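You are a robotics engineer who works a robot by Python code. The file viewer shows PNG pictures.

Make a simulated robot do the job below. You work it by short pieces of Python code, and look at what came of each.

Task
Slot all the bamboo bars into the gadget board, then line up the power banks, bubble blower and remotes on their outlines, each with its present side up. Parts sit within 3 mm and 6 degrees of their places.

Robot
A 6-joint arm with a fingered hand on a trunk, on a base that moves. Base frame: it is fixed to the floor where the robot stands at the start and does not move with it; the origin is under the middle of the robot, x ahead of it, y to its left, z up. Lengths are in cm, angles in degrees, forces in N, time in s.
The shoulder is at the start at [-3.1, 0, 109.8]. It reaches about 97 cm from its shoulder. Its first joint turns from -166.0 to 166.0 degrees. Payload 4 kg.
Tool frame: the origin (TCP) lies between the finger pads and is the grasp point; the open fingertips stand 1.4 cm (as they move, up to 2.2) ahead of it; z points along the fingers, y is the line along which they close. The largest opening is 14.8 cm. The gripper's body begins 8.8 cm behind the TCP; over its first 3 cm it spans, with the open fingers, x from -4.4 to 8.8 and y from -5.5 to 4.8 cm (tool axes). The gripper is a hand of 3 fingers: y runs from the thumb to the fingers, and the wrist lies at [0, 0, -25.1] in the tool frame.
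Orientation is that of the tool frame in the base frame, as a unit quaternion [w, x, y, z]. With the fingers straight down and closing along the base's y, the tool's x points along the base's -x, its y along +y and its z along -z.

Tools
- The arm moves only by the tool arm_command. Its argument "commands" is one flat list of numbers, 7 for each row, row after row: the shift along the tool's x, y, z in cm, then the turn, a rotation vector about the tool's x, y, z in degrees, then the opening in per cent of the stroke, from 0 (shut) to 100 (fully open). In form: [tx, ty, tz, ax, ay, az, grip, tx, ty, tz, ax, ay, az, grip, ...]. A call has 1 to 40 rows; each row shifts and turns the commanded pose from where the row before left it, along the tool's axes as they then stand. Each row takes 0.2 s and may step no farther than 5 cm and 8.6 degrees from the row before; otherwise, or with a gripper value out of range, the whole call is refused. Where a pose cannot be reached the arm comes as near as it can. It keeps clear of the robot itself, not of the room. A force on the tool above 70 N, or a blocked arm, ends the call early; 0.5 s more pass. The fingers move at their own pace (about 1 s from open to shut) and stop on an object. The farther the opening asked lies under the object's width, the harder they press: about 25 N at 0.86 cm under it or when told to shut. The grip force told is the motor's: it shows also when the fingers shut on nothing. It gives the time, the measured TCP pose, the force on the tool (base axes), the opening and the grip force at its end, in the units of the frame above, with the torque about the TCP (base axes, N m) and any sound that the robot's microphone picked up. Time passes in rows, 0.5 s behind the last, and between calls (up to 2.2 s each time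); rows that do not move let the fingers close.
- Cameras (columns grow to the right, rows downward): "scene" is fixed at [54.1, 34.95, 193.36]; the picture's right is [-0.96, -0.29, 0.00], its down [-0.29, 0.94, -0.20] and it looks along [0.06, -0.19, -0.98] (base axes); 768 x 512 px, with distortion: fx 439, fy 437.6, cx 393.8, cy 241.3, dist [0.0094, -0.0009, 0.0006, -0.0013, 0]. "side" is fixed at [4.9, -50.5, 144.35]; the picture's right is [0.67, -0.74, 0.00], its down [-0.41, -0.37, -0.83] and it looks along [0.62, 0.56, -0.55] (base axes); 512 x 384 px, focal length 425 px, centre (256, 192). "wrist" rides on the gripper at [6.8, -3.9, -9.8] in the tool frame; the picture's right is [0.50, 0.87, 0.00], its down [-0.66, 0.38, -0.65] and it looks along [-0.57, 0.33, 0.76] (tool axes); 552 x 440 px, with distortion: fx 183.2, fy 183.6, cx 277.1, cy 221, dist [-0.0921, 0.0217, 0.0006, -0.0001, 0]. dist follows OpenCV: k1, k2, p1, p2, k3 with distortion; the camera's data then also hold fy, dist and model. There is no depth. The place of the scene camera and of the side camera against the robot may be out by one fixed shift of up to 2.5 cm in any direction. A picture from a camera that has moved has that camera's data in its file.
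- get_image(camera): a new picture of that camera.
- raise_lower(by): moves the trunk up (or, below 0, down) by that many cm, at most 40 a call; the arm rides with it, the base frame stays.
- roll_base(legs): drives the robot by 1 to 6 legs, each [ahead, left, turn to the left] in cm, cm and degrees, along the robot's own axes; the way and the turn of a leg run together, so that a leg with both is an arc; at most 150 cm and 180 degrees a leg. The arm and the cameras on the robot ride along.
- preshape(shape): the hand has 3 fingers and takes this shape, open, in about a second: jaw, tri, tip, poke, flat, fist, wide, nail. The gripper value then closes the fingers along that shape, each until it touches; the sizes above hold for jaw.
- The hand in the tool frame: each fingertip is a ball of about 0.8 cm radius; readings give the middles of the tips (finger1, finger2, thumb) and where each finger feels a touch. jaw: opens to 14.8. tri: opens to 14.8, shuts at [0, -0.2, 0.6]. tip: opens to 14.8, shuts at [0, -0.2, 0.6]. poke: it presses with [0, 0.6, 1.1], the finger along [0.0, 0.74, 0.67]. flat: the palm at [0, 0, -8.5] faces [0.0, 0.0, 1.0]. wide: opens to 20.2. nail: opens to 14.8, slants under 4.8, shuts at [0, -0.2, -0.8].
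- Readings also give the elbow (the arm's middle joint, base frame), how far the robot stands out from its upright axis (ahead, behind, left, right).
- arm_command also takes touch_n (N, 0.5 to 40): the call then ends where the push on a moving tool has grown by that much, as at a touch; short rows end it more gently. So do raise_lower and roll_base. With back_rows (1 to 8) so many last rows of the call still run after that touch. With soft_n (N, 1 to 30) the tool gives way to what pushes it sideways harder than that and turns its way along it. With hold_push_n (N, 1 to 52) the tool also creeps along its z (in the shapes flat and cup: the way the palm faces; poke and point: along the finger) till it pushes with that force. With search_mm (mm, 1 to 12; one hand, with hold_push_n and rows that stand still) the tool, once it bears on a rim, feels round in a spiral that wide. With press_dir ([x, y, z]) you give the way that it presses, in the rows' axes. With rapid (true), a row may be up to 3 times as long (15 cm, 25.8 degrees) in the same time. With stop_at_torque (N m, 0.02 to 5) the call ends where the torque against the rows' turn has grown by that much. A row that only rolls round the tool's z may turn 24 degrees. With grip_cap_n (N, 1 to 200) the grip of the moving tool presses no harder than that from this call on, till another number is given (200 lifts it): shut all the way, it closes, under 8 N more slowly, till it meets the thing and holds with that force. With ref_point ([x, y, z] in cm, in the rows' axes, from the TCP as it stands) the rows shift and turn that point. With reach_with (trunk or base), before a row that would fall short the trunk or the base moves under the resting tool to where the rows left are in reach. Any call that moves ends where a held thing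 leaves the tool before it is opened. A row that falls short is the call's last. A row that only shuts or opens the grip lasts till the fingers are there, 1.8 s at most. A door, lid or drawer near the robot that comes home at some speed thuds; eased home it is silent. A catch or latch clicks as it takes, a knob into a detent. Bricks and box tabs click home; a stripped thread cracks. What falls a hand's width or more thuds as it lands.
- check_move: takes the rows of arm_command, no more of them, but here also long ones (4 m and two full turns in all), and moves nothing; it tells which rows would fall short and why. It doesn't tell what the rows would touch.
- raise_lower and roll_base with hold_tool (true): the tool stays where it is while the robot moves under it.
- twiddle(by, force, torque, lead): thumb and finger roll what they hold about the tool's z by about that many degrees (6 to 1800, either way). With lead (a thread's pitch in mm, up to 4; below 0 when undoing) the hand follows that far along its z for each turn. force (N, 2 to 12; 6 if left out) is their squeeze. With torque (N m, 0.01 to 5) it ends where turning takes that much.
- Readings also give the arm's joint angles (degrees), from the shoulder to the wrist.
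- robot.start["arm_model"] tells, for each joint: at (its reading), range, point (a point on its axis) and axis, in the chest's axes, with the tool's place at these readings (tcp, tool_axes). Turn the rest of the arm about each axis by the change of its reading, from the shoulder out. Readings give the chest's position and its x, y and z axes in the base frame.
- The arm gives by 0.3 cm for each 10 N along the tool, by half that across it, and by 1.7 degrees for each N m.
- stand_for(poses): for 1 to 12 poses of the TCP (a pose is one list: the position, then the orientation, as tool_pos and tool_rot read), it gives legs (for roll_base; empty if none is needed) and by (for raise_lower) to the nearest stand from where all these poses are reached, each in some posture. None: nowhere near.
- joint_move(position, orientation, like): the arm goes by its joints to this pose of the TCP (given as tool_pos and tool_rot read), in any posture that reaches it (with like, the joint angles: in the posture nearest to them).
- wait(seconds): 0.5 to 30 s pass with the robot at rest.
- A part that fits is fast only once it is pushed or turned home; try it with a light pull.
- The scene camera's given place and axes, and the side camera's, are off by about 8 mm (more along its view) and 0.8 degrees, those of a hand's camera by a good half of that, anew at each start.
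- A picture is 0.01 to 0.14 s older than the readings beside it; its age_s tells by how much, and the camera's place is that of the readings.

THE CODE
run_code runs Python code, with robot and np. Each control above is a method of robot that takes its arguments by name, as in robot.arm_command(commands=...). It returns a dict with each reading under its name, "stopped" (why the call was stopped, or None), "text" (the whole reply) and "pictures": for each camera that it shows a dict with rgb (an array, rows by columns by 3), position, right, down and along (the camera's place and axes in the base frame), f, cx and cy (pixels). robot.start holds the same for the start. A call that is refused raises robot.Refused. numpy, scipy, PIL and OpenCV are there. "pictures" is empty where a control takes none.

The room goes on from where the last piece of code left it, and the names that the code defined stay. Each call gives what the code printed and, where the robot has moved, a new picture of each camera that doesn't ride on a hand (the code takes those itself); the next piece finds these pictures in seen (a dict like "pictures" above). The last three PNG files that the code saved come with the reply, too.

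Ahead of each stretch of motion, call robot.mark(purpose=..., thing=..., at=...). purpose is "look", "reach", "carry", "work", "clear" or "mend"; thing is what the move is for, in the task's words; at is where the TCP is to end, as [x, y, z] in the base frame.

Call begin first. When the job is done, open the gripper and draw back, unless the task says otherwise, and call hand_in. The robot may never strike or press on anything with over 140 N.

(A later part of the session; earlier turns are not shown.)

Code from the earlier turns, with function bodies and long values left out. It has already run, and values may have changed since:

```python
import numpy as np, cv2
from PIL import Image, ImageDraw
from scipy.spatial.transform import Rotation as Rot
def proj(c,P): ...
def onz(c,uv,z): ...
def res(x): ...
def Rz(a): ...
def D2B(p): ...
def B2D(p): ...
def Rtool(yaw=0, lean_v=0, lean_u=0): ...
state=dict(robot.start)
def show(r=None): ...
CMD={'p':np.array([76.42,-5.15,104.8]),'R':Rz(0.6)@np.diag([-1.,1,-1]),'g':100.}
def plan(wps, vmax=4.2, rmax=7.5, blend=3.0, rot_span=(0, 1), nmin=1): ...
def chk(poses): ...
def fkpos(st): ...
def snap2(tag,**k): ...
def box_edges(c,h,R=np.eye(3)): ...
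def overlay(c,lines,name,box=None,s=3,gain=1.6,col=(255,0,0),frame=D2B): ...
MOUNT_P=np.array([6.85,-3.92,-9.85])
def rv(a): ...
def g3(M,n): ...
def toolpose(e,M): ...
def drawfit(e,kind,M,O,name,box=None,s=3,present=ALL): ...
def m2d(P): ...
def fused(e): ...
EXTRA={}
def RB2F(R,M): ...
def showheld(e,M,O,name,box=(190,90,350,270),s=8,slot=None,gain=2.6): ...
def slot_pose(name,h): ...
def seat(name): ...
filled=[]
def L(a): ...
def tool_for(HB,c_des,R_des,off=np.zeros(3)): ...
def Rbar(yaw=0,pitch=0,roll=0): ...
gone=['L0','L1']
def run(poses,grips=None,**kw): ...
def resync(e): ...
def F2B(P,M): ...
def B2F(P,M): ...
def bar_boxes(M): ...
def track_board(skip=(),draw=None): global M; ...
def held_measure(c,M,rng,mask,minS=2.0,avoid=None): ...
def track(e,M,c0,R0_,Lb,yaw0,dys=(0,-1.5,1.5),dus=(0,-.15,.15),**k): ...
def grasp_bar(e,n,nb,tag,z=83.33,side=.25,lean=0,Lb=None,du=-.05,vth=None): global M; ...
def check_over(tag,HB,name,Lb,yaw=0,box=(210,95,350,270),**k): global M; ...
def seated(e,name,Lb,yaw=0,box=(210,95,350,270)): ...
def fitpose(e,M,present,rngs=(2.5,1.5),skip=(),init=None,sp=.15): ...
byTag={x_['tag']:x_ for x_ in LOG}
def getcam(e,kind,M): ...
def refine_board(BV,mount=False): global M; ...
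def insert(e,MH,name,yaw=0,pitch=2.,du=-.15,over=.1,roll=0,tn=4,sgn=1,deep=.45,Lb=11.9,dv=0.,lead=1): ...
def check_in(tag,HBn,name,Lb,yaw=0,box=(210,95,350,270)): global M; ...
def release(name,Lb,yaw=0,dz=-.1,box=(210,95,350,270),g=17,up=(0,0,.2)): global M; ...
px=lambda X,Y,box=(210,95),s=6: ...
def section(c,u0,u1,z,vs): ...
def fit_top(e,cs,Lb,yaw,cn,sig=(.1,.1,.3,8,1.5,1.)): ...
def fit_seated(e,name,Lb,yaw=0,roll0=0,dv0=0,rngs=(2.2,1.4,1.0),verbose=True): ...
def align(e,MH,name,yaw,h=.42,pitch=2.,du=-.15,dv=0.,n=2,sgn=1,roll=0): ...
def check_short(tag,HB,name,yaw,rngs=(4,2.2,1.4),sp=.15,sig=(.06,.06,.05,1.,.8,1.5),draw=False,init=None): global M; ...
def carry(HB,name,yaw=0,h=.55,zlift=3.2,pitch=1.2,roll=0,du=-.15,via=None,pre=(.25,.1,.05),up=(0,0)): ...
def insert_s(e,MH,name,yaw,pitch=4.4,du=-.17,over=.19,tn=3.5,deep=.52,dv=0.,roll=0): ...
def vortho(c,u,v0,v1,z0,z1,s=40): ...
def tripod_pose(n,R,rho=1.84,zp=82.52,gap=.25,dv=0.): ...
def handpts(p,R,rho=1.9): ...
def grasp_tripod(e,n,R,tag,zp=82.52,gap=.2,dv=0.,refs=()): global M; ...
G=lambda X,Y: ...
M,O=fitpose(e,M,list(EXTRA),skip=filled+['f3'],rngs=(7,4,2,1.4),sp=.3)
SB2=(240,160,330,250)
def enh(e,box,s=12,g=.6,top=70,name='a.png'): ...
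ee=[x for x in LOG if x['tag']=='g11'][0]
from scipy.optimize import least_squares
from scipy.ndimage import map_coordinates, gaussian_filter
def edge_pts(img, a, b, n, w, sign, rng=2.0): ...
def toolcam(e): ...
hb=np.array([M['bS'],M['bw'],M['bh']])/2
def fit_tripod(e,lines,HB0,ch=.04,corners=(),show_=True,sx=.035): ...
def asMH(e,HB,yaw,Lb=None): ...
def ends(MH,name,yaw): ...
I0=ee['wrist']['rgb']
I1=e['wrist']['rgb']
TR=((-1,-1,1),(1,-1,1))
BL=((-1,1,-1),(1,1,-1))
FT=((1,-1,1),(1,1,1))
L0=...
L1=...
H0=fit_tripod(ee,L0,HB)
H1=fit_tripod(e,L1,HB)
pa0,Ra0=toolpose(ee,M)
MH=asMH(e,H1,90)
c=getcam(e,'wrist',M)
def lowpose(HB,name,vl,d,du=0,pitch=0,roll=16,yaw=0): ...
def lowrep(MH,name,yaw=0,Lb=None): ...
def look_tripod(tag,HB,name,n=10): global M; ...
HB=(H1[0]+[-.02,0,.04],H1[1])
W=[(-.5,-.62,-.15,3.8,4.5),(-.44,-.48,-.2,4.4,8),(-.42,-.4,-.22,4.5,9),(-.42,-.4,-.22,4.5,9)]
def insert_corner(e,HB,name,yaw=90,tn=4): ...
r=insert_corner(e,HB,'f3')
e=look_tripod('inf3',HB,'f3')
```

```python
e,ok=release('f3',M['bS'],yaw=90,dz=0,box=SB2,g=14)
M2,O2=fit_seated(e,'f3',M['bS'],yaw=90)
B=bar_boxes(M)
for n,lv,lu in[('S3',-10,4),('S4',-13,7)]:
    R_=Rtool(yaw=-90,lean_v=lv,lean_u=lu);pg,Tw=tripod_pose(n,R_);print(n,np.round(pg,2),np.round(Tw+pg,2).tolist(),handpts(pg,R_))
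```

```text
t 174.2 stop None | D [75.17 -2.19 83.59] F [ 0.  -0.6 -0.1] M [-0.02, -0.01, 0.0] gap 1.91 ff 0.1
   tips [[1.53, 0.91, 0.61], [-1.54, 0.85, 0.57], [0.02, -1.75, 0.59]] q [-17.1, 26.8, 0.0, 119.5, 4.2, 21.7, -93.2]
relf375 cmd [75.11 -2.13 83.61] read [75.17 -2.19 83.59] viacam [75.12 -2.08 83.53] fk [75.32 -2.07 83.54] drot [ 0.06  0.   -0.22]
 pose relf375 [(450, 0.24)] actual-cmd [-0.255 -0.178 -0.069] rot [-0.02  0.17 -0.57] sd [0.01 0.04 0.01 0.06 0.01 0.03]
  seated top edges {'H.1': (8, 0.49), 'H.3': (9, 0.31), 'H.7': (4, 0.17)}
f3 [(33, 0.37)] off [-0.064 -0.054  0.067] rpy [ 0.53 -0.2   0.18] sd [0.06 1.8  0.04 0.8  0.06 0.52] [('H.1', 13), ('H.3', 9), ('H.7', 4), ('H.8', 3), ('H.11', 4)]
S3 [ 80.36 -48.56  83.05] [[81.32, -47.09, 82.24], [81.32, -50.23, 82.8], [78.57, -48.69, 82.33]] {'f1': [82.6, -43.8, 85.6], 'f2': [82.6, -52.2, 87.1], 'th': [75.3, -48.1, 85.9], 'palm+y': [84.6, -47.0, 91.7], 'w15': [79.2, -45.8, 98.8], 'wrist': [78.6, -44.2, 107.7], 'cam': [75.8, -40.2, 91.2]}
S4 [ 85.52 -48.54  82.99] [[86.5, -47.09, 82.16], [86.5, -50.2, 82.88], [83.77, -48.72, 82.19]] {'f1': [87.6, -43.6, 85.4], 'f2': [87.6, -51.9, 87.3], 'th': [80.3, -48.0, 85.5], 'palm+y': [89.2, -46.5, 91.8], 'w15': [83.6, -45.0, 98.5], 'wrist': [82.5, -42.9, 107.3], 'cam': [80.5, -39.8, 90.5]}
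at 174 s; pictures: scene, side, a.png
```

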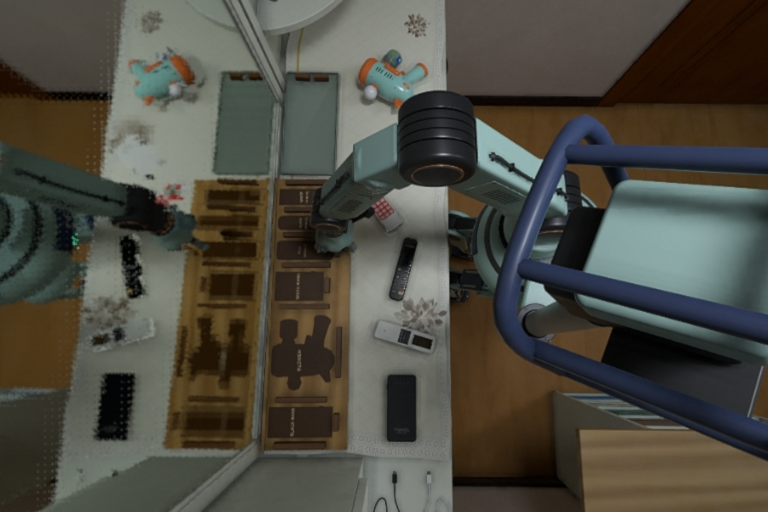

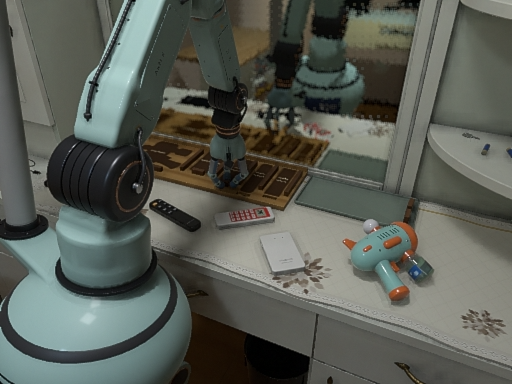

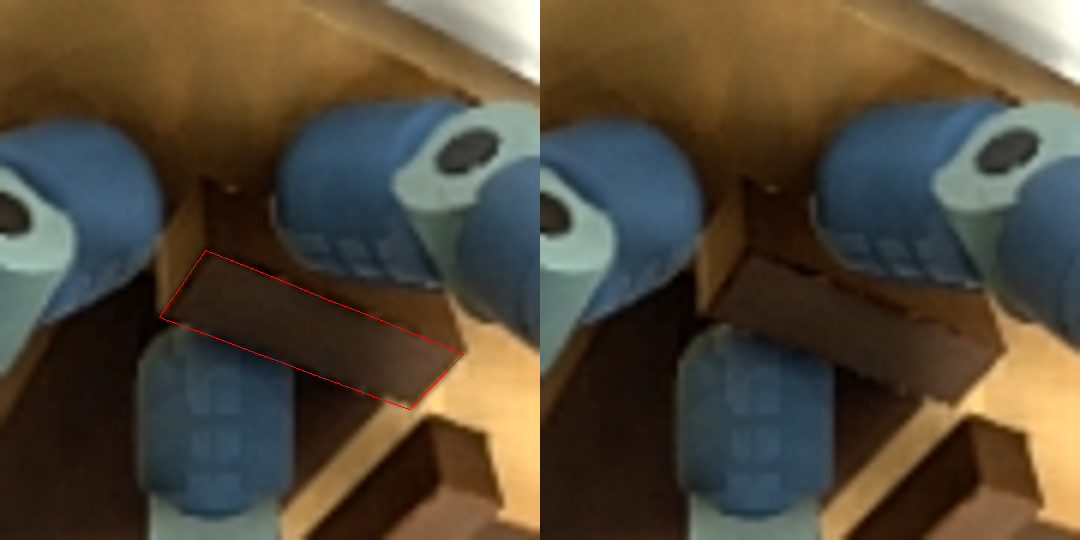

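```python
seat('f3');resync(e)
def goto_tripod(tag,n,R,refs,pre=(-.45,-.05,.1)):
    global M
    pg,Tw=tripod_pose(n,R);c0=B2D(CMD['p']);hv=pg+[0,.1,2.1]+np.array(pre)
    ps=plan([(D2B(c0+[0,0,2.2]),CMD['R']),(D2B(hv+[-1.,7,1.3]),R),(D2B(hv+[-.1,.9,.9]),R),(D2B(hv),R)],blend=1.8);ps+=[ps[-1]]*2;print(len(ps),chk(ps))
    robot.mark(purpose='reach',thing='bamboo bar',at=L(D2B(pg)))
    r=run(ps,14);show();track_board()
    e=snap2(tag,cams=('wrist','side'))
    M,O=fitpose(e,M,refs,skip=filled,rngs=(5,3,2,1.4),sp=.3)
    drawfit(e,'wrist',M,O,'c.png',(60,20,500,340),3);print(np.round(B2D(toolpose(e,M)[0])-pg,2));return e
Rt=Rtool(yaw=-90,lean_v=-7,lean_u=4)
e=goto_tripod('hov12','S3',Rt,['S3','S4'],pre=(-.2,-.15,.1))
```

```text
19 every row is in reach
t 178.3 stop None | D [ 81.16 -48.23  85.07] F [-0.6  0.7 -1.3] M [0.01, 0.0, -0.01] gap 2.02 ff 0.1
   tips [[1.6, 0.97, 0.65], [-1.65, 0.87, 0.66], [0.02, -1.74, 0.66]] q [24.3, 47.8, 0.0, 71.1, 1.8, 45.1, -42.0]
 board [(292, 0.1)] Fx 0.240 Fy -0.118 dyaw 0.673 [0.02  0.016 0.047]
hov12 cmd [ 80.16 -48.64  85.25] read [ 81.16 -48.23  85.07] viacam [ 80.78 -48.24  84.96] fk [ 80.96 -48.22  85.05] drot [ 0.14 -0.42  0.49]
 pose hov12 [(18, 0.29)] actual-cmd [ 0.918  0.077 -0.871] rot [-0.06 -0.21  0.4 ] sd [0.07 0.25 0.09 0.24 0.14 0.24]
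[0.72 0.03 1.33]
at 178 s; pictures: scene, side, c.png
```

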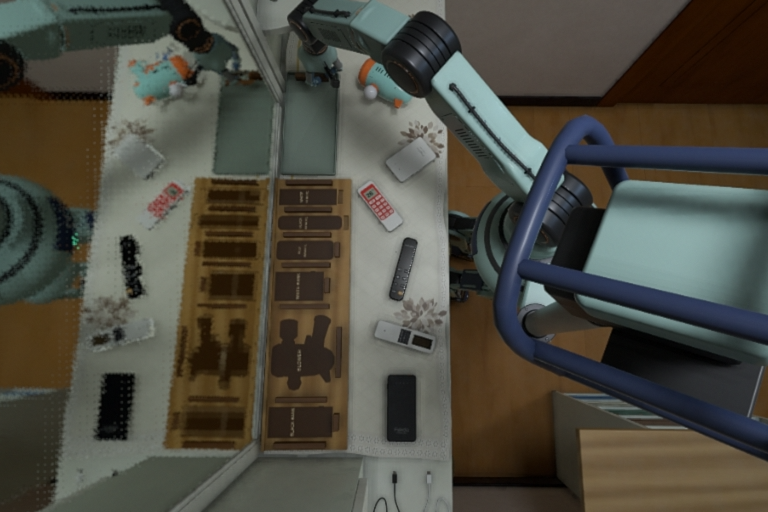

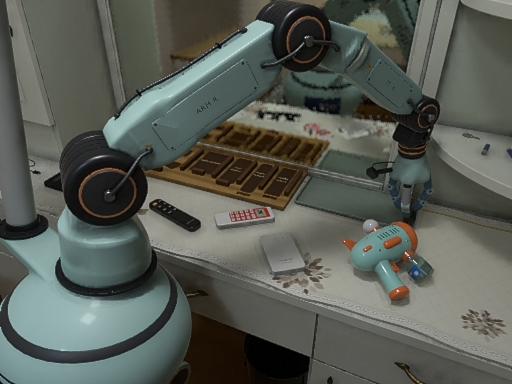

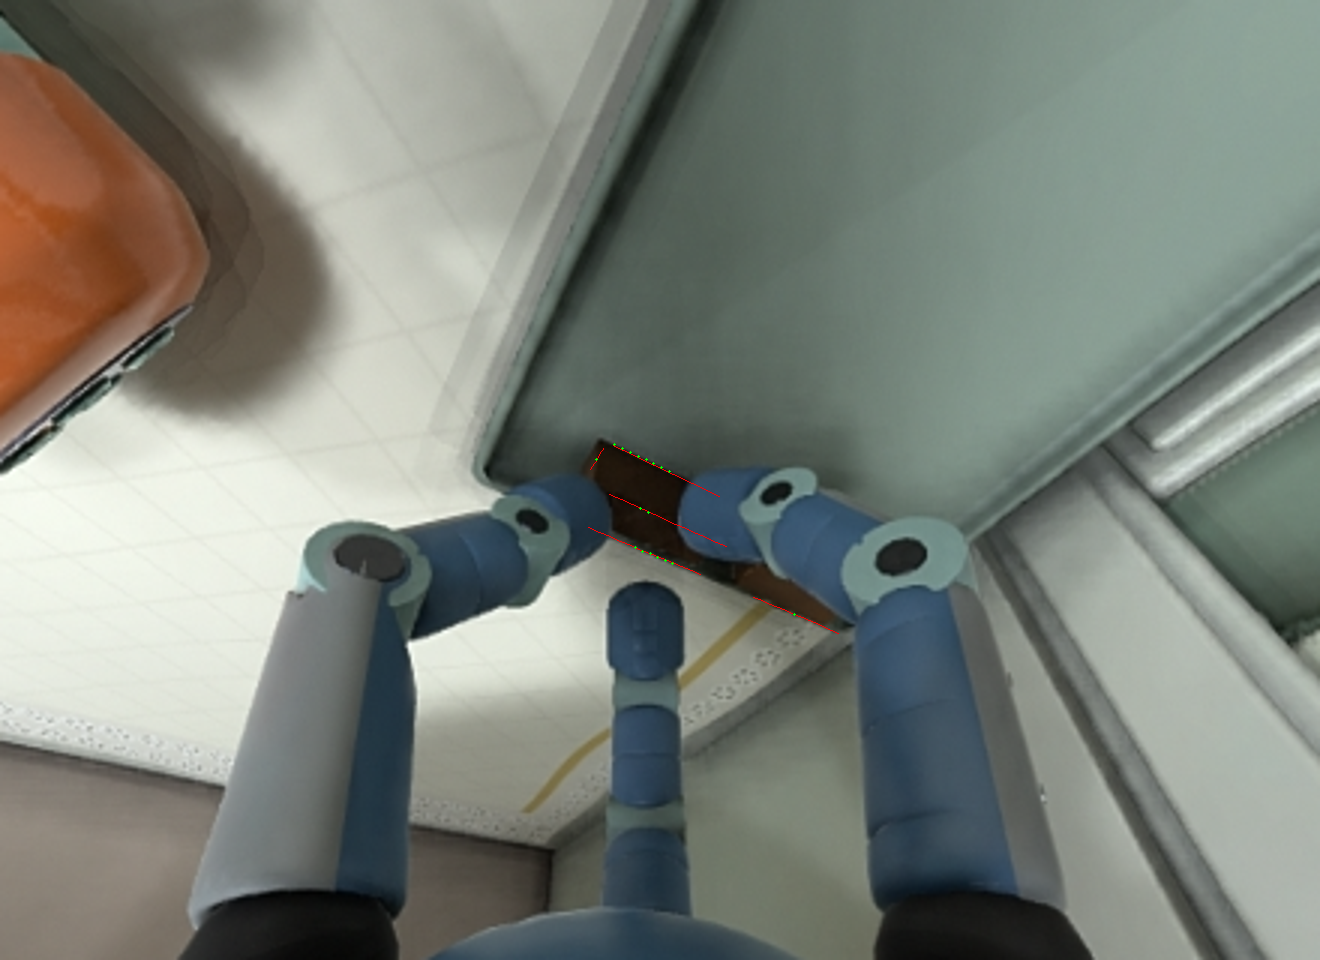

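```python
def set_fk(e,off=(.05,-.08,0)):
    st=e['state'];p=.5*fkpos(st)[0]+.25*np.array(st['tool_pos'])+.25*(np.array(e['wrist']['position'])-e['cmd']['R']@MOUNT_P)+D2B(off);dr=fused(e)[1]
    for i,a in enumerate('xyz'): M[e['tag']+'_p'+a]=(p-e['cmd']['p'])[i];M[e['tag']+'_r'+a]=dr[i]
set_fk(e);c=getcam(e,'wrist',M);print(np.round(B2D(toolpose(e,M)[0]),2))
print(np.round(B2D(onz(c,np.array([259.5,166.]),80.89)),2),np.round(m2d(bar_boxes(M)['S3'][0])+[-1.88,.595,0],2))
M,O=fitpose(e,M,['S3','S4'],skip=filled,rngs=(2.5,1.5),sp=.08,init=B2D(g3(M,'hov12_p')-fused(e)[0]))
B=bar_boxes(M);overlay(getcam(e,'wrist',M),box_edges(*B['S3'])+box_edges(*B['S4']),'a.png',(220,140,370,250),8,gain=3,frame=lambda P:F2B(P,M));print(np.round(B2D(toolpose(e,M)[0]),2))
```

```text
[ 81.02 -48.32  85.02]
[ 79.5  -48.21  80.89] [ 79.62 -48.06  81.93]
 pose hov12 [(14, 0.04)] actual-cmd [ 1.009  0.402 -0.243] rot [ 0.09 -0.34  0.31] sd [0.04 0.25 0.04 0.25 0.07 0.25]
[ 81.17 -48.24  85.01]
at 178 s; pictures: a.png
```

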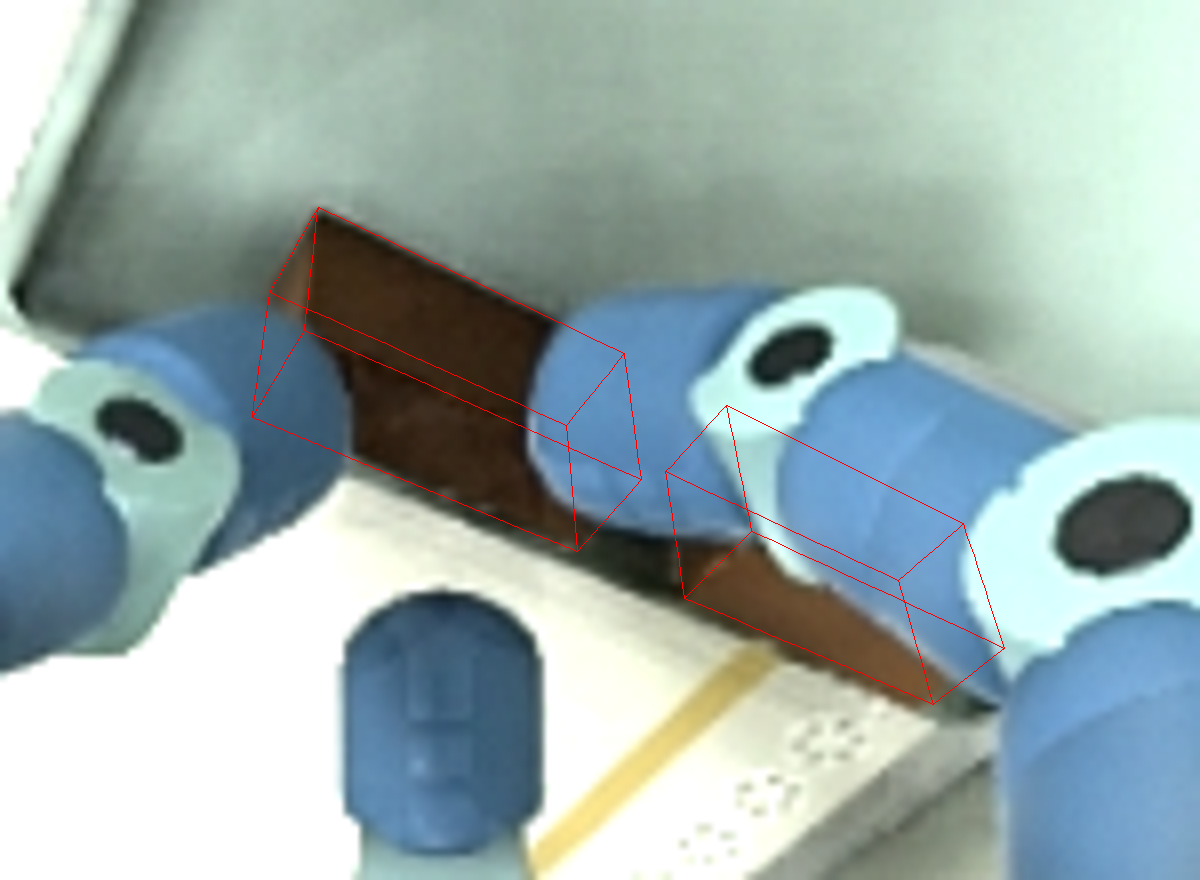

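```python
def grasp_tripod(e,n,R,tag,zp=82.48,gap=.25,dv=0.,refs=()):
    global M
    resync(e);pg,Tw=tripod_pose(n,R,zp=zp,gap=gap,dv=dv);c0=B2D(CMD['p'])
    W=[np.r_[c0[:2]*.4+pg[:2]*.6,c0[2]-.15],pg+[0,0,1.45],pg+[0,0,1.0],pg+[0,0,.5],pg+[0,0,.15],pg]
    r=run([(D2B(w),R) for w in W],14,touch_n=5,grip_cap_n=7);show()
    if r['stopped']: return None
    r=run([(CMD['p'],CMD['R'])]*3,0);show();print(r.get('touch'))
    e=snap2(tag,cams=('wrist',),n=10);set_fk(e,(.1,-.05,-.03))
    resync(e);pa,Ra=toolpose(e,M);print(np.round([B2D(pa+Ra@t) for t in np.array(state['fingertips'])],2))
    enh(e,(250,170,330,240),s=16)
    return e
e=grasp_tripod(e,'S3',Rt,'g12')
```

```text
t 179.8 stop None | D [ 80.18 -48.58  83.23] F [-0.4 -0.3 -0.6] M [0.0, 0.02, -0.02] gap 2.02 ff 0.1
   tips [[1.6, 0.97, 0.65], [-1.65, 0.87, 0.66], [0.02, -1.74, 0.66]] q [24.6, 49.3, 0.0, 71.6, 1.4, 43.5, -41.7]
t 181.1 stop None | D [ 80.16 -48.59  83.21] F [-1.6  0.5 -0.7] M [0.0, 0.01, -0.01] gap 1.22 ff 6.9
   tips [[1.25, 0.6, 0.46], [-1.14, 0.56, 0.55], [-0.03, -0.96, 0.37]] q [24.7, 49.3, 0.0, 71.6, 1.4, 43.5, -41.7]
[[0.6, 0.57, 0.51], [-0.66, 0.48, 0.55], [0.01, -0.42, 0.47]]
g12 cmd [ 80.36 -48.59  83.01] read [ 80.16 -48.59  83.21] viacam [ 80.14 -48.52  83.28] fk [ 80.22 -48.55  83.16] drot [-0.    0.11  0.04]
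[[ 80.92 -47.43  82.59]
 [ 80.89 -49.81  82.79]
 [ 79.36 -48.7   82.73]]
at 181 s; pictures: scene, side, a.png
```

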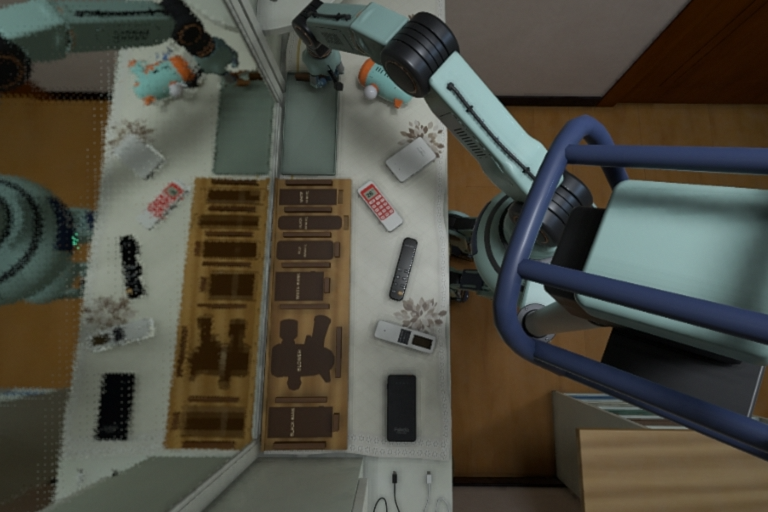

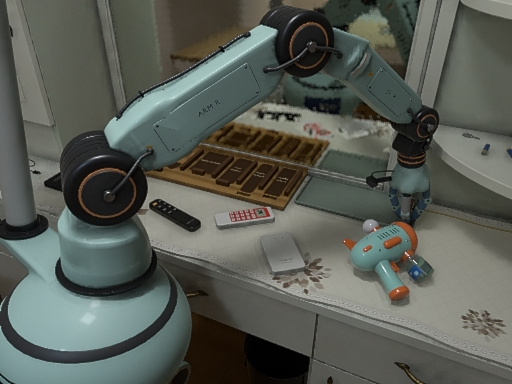

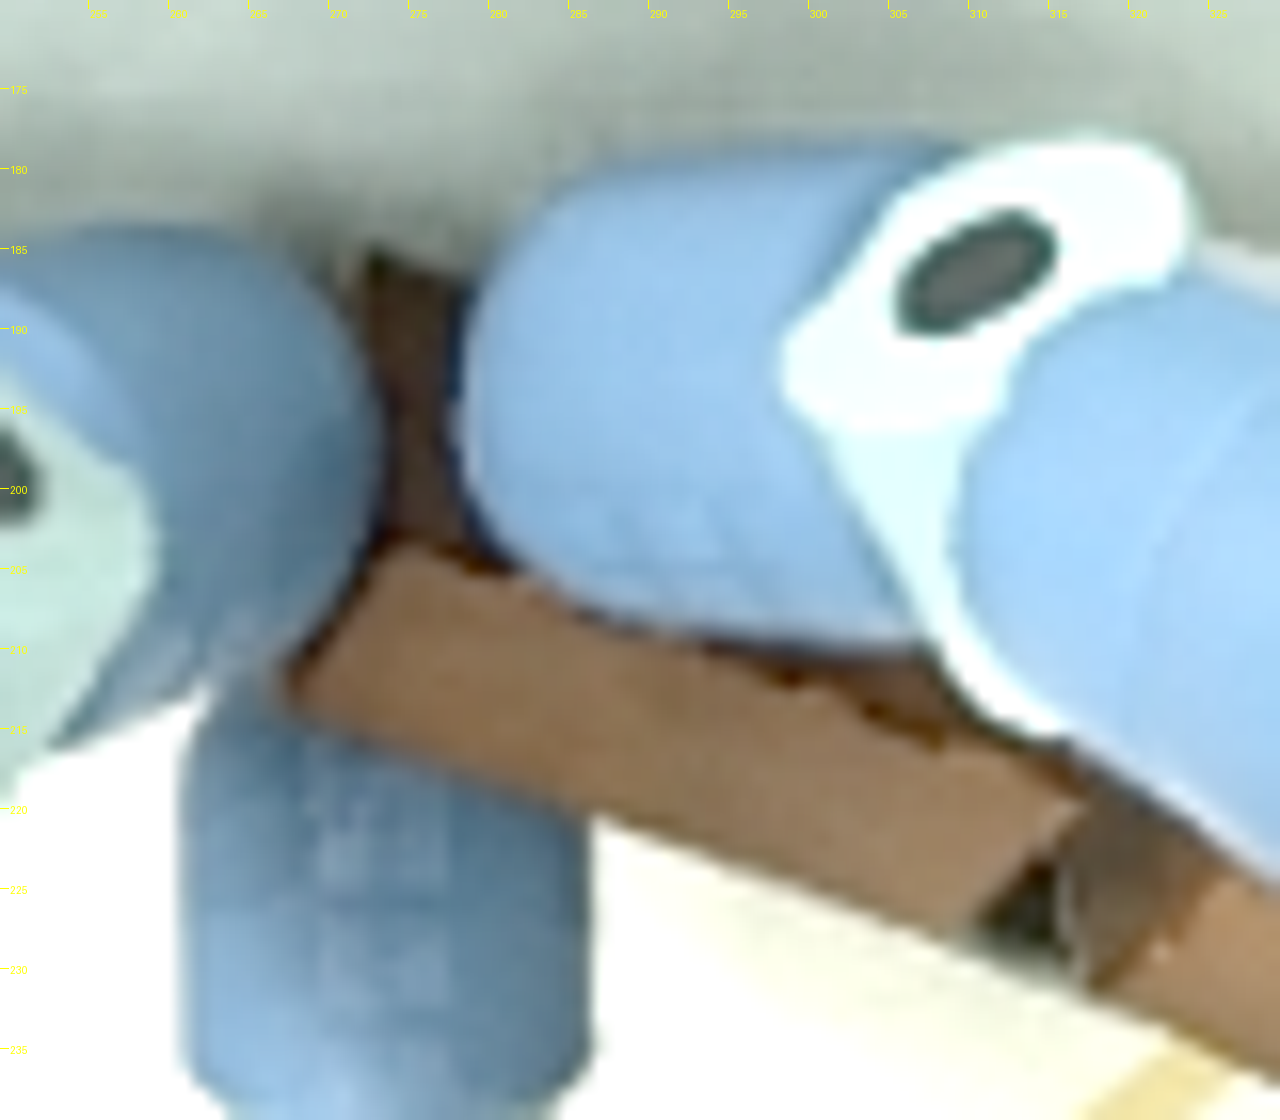

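```python
I0=e['wrist']['rgb']
L0=[TR+(np.r_[edge_pts(I0,(270,215),(284,219.5),8,(-1,0,1),-1),edge_pts(I0,(289,221.3),(306,227.2),8,(1,1,1),-1)],),BL+(edge_pts(I0,(273.5,185.2),(277,186.6),4,(1,1,1),1),),FT+(edge_pts(I0,(311,226),(315,222),4,(1,0,-1),1),)]
HB0=(np.array([0.02,1.42,1.2]),np.array([[0,1,0],[1,0,0],[0,0,-1.]])@rv([3,4,0]))
HB=fit_tripod(e,L0,HB0);gone.append('S3')
pa0,Ra0=toolpose(e,M);print('lowest in tray',min((pa0+Ra0@(HB[0]+HB[1]@(hb*[a,b,-1])))[2] for a in(-1,1) for b in(-1,1)))
def carry_corner(HB,name,pre=(.15,.05,.05),up=(-.6,1.2,3.0)):
    g=lowpose(HB,name,-.42,-.65,-.2,4.5,9,yaw=90);g=(g[0]+D2B(pre),g[1]);u_=(CMD['p']+D2B(up),CMD['R']);top=(np.r_[g[0][:2],max(u_[0][2],g[0][2]+2)],g[1])
    ps=plan([u_,top,g],blend=2.0);ps+=[ps[-1]]*2;print(len(ps),chk(ps))
    robot.mark(purpose='carry',thing='bamboo bar',at=L(g[0]-[0,0,1.2]))
    r=run(ps,0);show();print(r.get('touch'))
carry_corner(HB,'f4')
e=look_tripod('overf4',HB,'f4',n=16)
```

```text
c [0.054 1.405 1.13 ] rot [3.8  5.63 0.52] sd [0.03 0.04 0.04 1.61 1.81 1.58] bottom lateral sd 0.056 cost 4.2
lowest in tray 81.00864904870897
18 every row is in reach
t 184.9 stop None | D [73.45 -9.34 84.67] F [-0.2 -0.2  0.3] M [0.01, 0.06, 0.01] gap 1.0 ff 6.9
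   tips [[1.25, 0.6, 0.46], [-1.11, 0.62, 0.54], [-0.03, -0.95, 0.49]] q [-9.6, 26.9, 0.0, 115.3, -1.9, 34.1, -94.7]
[[0.6, 0.61, 0.51], [-0.66, 0.63, 0.5], [0.12, -0.42, 0.6]]
overf4 cmd [73.78 -9.31 84.7 ] read [73.45 -9.34 84.67] viacam [73.31 -9.35 84.55] fk [73.44 -9.32 84.65] drot [-0.12 -0.23 -0.03]
 pose overf4 [(235, 0.14)] actual-cmd [-0.403 -0.184 -0.108] rot [-0.1  -0.15 -0.03] sd [0.01 0.06 0.01 0.09 0.02 0.04]
  rpy [ 8.84  4.59 -0.39]
  end -1 low [-0.328 -0.17   0.741] high [-0.312  1.002  0.923]
  end 1 low [-0.34  -0.172  0.439] high [-0.324  1.     0.621]
at 185 s; pictures: scene, side, a.png
```

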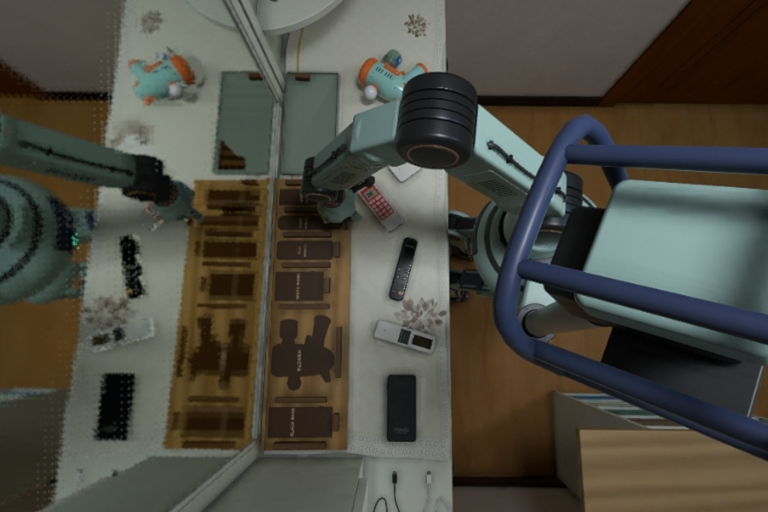

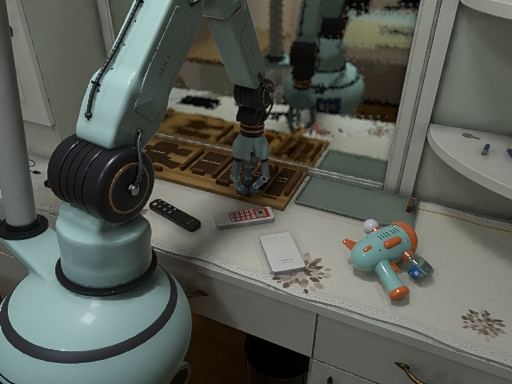

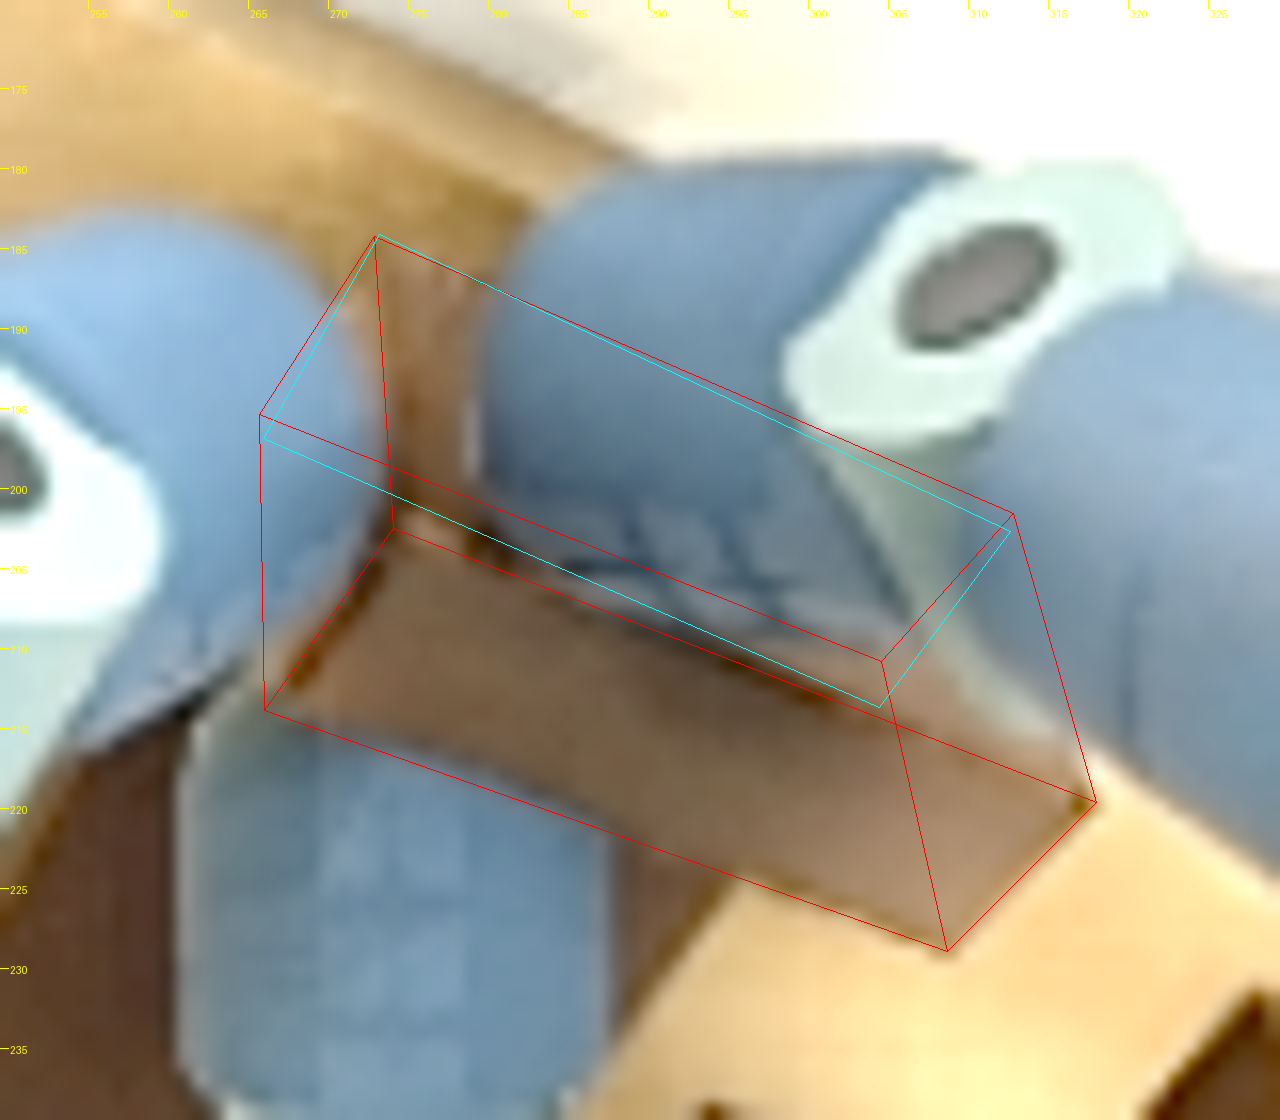

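```python
HB=(HB[0]+[-.05,.02,.075],HB[1]);resync(e)
W=[(-.38,-.42,-.22,4.5,9),(-.43,-.3,-.2,4.5,9),(-.43,-.3,-.2,4.5,9)]
r=run([lowpose(HB,'f4',*w,yaw=90) for w in W],0,touch_n=3.5);show();print(r.get('touch'))
e=look_tripod('overf4b',HB,'f4')
```

```text
t 186.0 stop None | D [73.74 -9.26 84.38] F [-0.2 -0.1 -1. ] M [-0.01, -0.02, 0.01] gap 1.13 ff 7.2
   tips [[1.25, 0.6, 0.46], [-1.11, 0.62, 0.54], [-0.03, -0.95, 0.49]] q [-9.8, 27.6, 0.0, 114.7, -1.9, 34.1, -94.6]
[[0.51, 0.56, 0.47], [-0.62, 0.63, 0.47], [0.0, -0.34, 0.56]]
overf4b cmd [73.6  -9.38 84.37] read [73.74 -9.26 84.38] viacam [73.54 -9.27 84.37] fk [73.71 -9.18 84.31] drot [-0.01 -0.22 -0.04]
 pose overf4b [(237, 0.14)] actual-cmd [ 0.102 -0.018 -0.028] rot [-0.07 -0.17 -0.08] sd [0.01 0.06 0.01 0.09 0.02 0.04]
  rpy [ 8.83  4.56 -0.45]
  end -1 low [-0.217 -0.538  0.421] high [-0.201  0.634  0.602]
  end 1 low [-0.229 -0.544  0.121] high [-0.213  0.628  0.302]
at 186 s; pictures: scene, side, a.png
```

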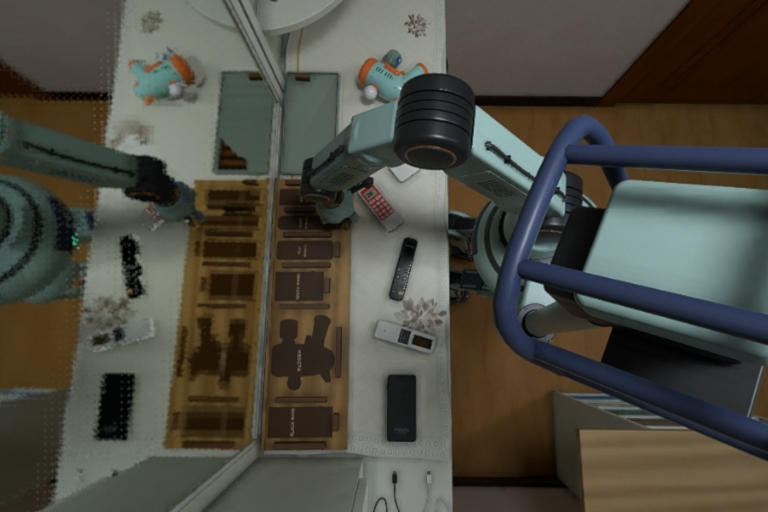

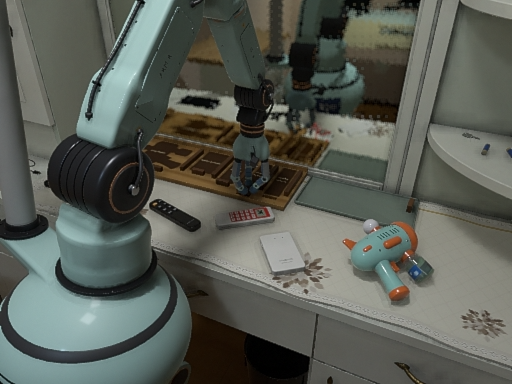

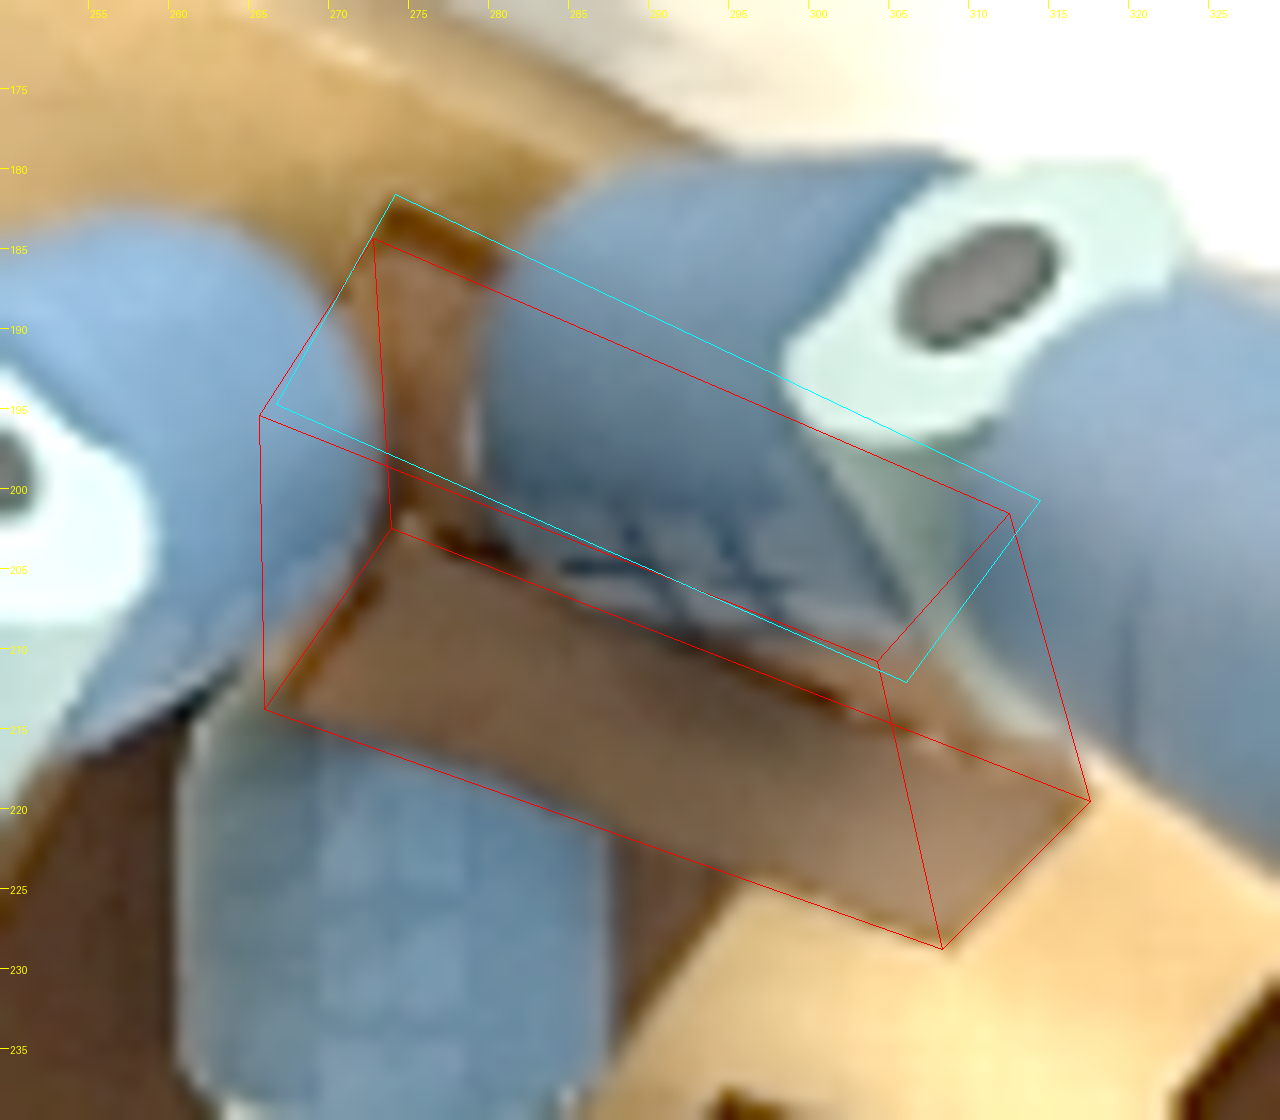

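```python
def insert_corner(e,HB,name,yaw=90,tn=3.5,v0=-.5):
    resync(e)
    W=[(v0,-.14,-.2,4.5,9),(v0,-.03,-.17,4.5,9),(-.55,-.02,-.03,4.5,9),(-.585,0,.08,4.5,9),(-.59,.14,.08,4.3,8.8),(-.58,.3,.06,3.7,7.5),(-.55,.46,.05,3.,5.5)]
    ps=[lowpose(HB,name,*w,yaw=yaw) for w in W]
    robot.mark(purpose='carry',thing='bamboo bar',at=L(ps[-1][0]))
    r=run(ps,0,touch_n=tn);show();print(r.get('touch'));return r
r=insert_corner(e,HB,'f4')
e=look_tripod('inf4',HB,'f4')
```

```text
STOPPED: stopped in row 6: the force on the tool changed by as much as was asked; the commanded pos
t 187.7 stop stopped in row 6: the force on the tool changed by as much as was asked; the commanded pose now lies on the row's line, as far along as the tool got | D [73.92 -8.86 84.1 ] F [-0.1 -0.8  0.6] M [0.0, 0.01, -0.01] gap 1.04 ff 6.1
   tips [[1.25, 0.6, 0.46], [-1.11, 0.62, 0.54], [0.05, -1.19, 0.54]] q [-10.2, 28.2, 0.0, 114.3, -1.9, 34.2, -94.6]
[[0.61, 0.56, 0.5], [-0.62, 0.6, 0.44], [0.04, -0.44, 0.59]]
inf4 cmd [73.82 -9.05 84.18] read [73.92 -8.86 84.1 ] viacam [73.94 -9.01 83.98] fk [73.8  -8.87 84.  ] drot [-0.18  0.27  0.41]
 pose inf4 [(232, 0.17)] actual-cmd [-0.05  -0.065 -0.165] rot [-0.24  0.48  0.46] sd [0.01 0.06 0.01 0.09 0.02 0.04]
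  rpy [9.26 4.56 0.12]
  end -1 low [ 0.075 -0.605  0.083] high [0.08  0.565 0.274]
  end 1 low [ 0.063 -0.573 -0.214] high [ 0.068  0.597 -0.023]
at 188 s; pictures: scene, side, a.png
```

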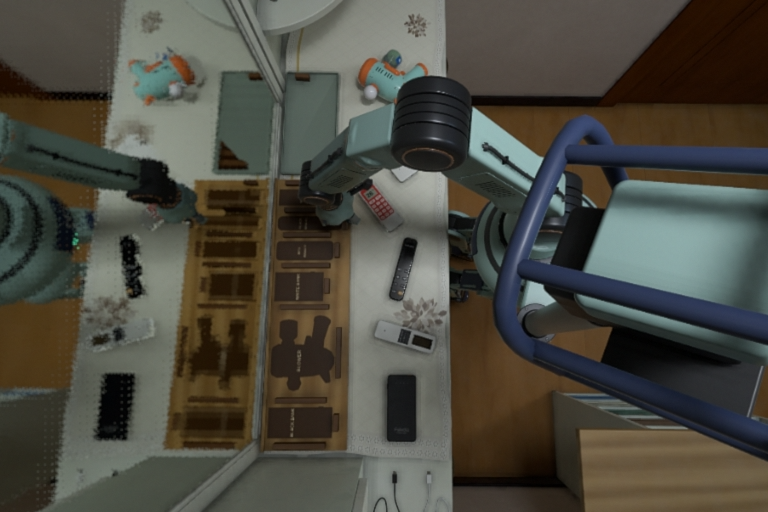

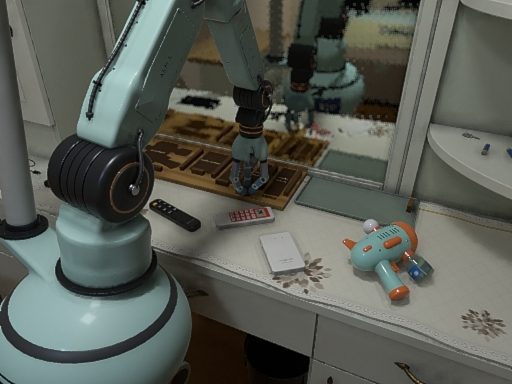

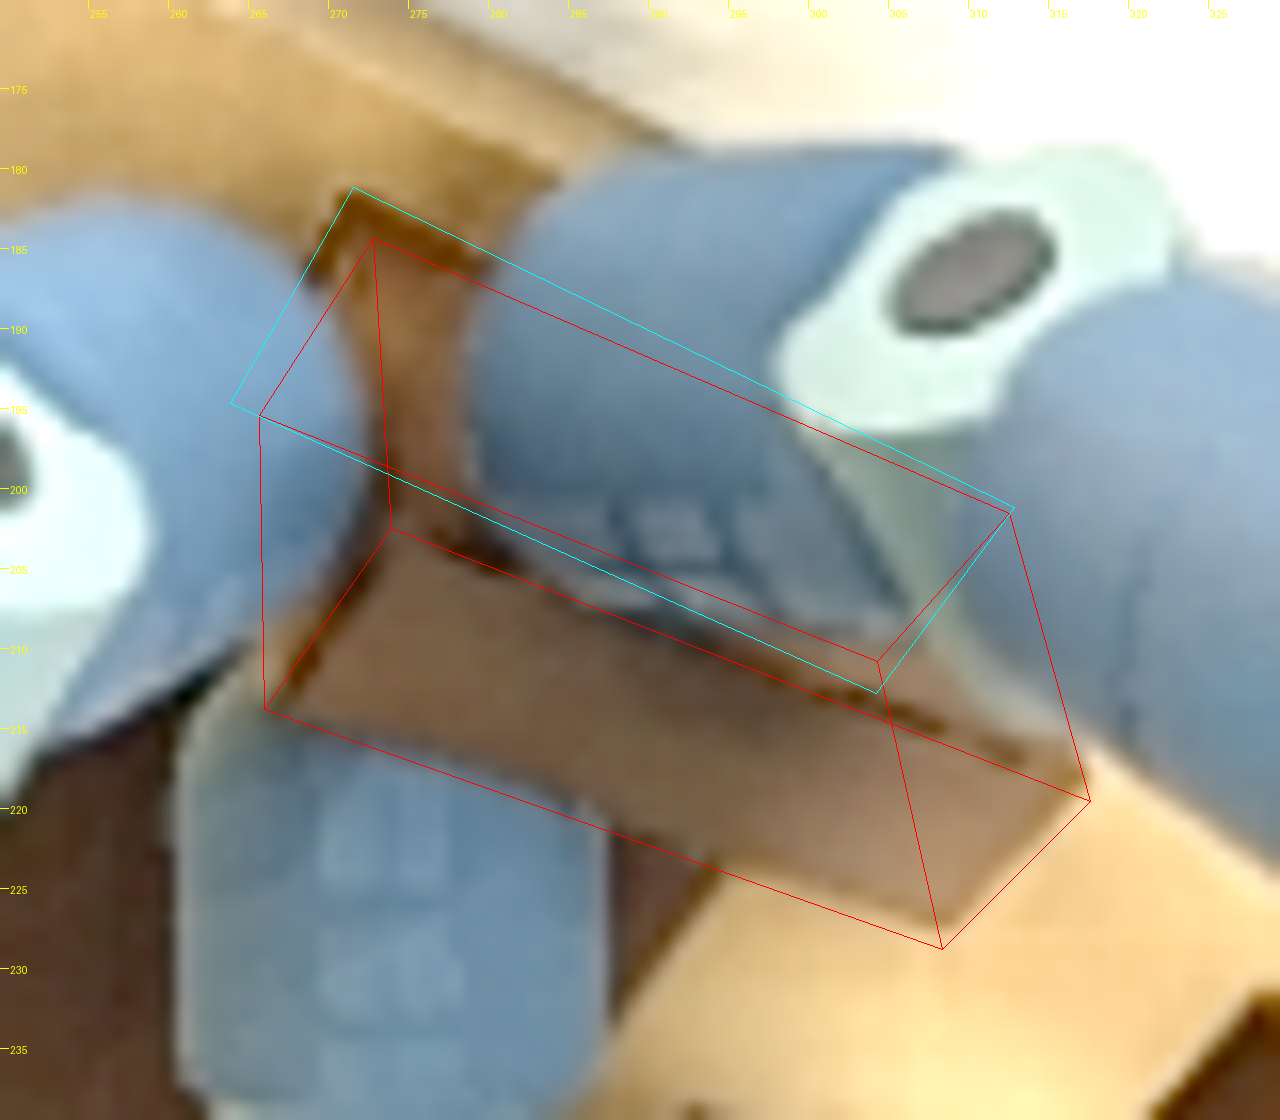

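```python
resync(e)
W=[(-.58,.18,.05,4.3,9),(-.57,.33,.04,3.6,7.5),(-.55,.47,.04,3.,5.5)]
r=run([lowpose(HB,'f4',*w,yaw=90) for w in W],0,touch_n=4);show();print(r.get('touch'))
e=look_tripod('inf4b',HB,'f4')
```

```text
t 188.8 stop None | D [73.62 -8.99 83.61] F [ 0.3 -0.1  0.1] M [-0.01, 0.04, 0.04] gap 1.03 ff 7.2
   tips [[1.25, 0.6, 0.46], [-1.11, 0.62, 0.54], [0.05, -1.19, 0.54]] q [-8.7, 27.1, 0.0, 117.7, 3.2, 28.3, -100.4]
[[0.59, 0.56, 0.41], [-0.57, 0.61, 0.51], [0.03, -0.36, 0.63]]
inf4b cmd [73.58 -9.2  83.54] read [73.62 -8.99 83.61] viacam [73.58 -9.07 83.39] fk [73.69 -8.92 83.61] drot [ 0.58 -0.13 -0.16]
 pose inf4b [(227, 0.16)] actual-cmd [ 0.001 -0.052  0.035] rot [ 0.46 -0.13 -0.2 ] sd [0.01 0.05 0.01 0.09 0.02 0.04]
  rpy [ 5.36  2.53 -0.32]
  end -1 low [ 0.006 -0.554 -0.339] high [ 0.015  0.627 -0.228]
  end 1 low [ 0.002 -0.568 -0.506] high [ 0.011  0.613 -0.395]
at 189 s; pictures: scene, side, a.png
```

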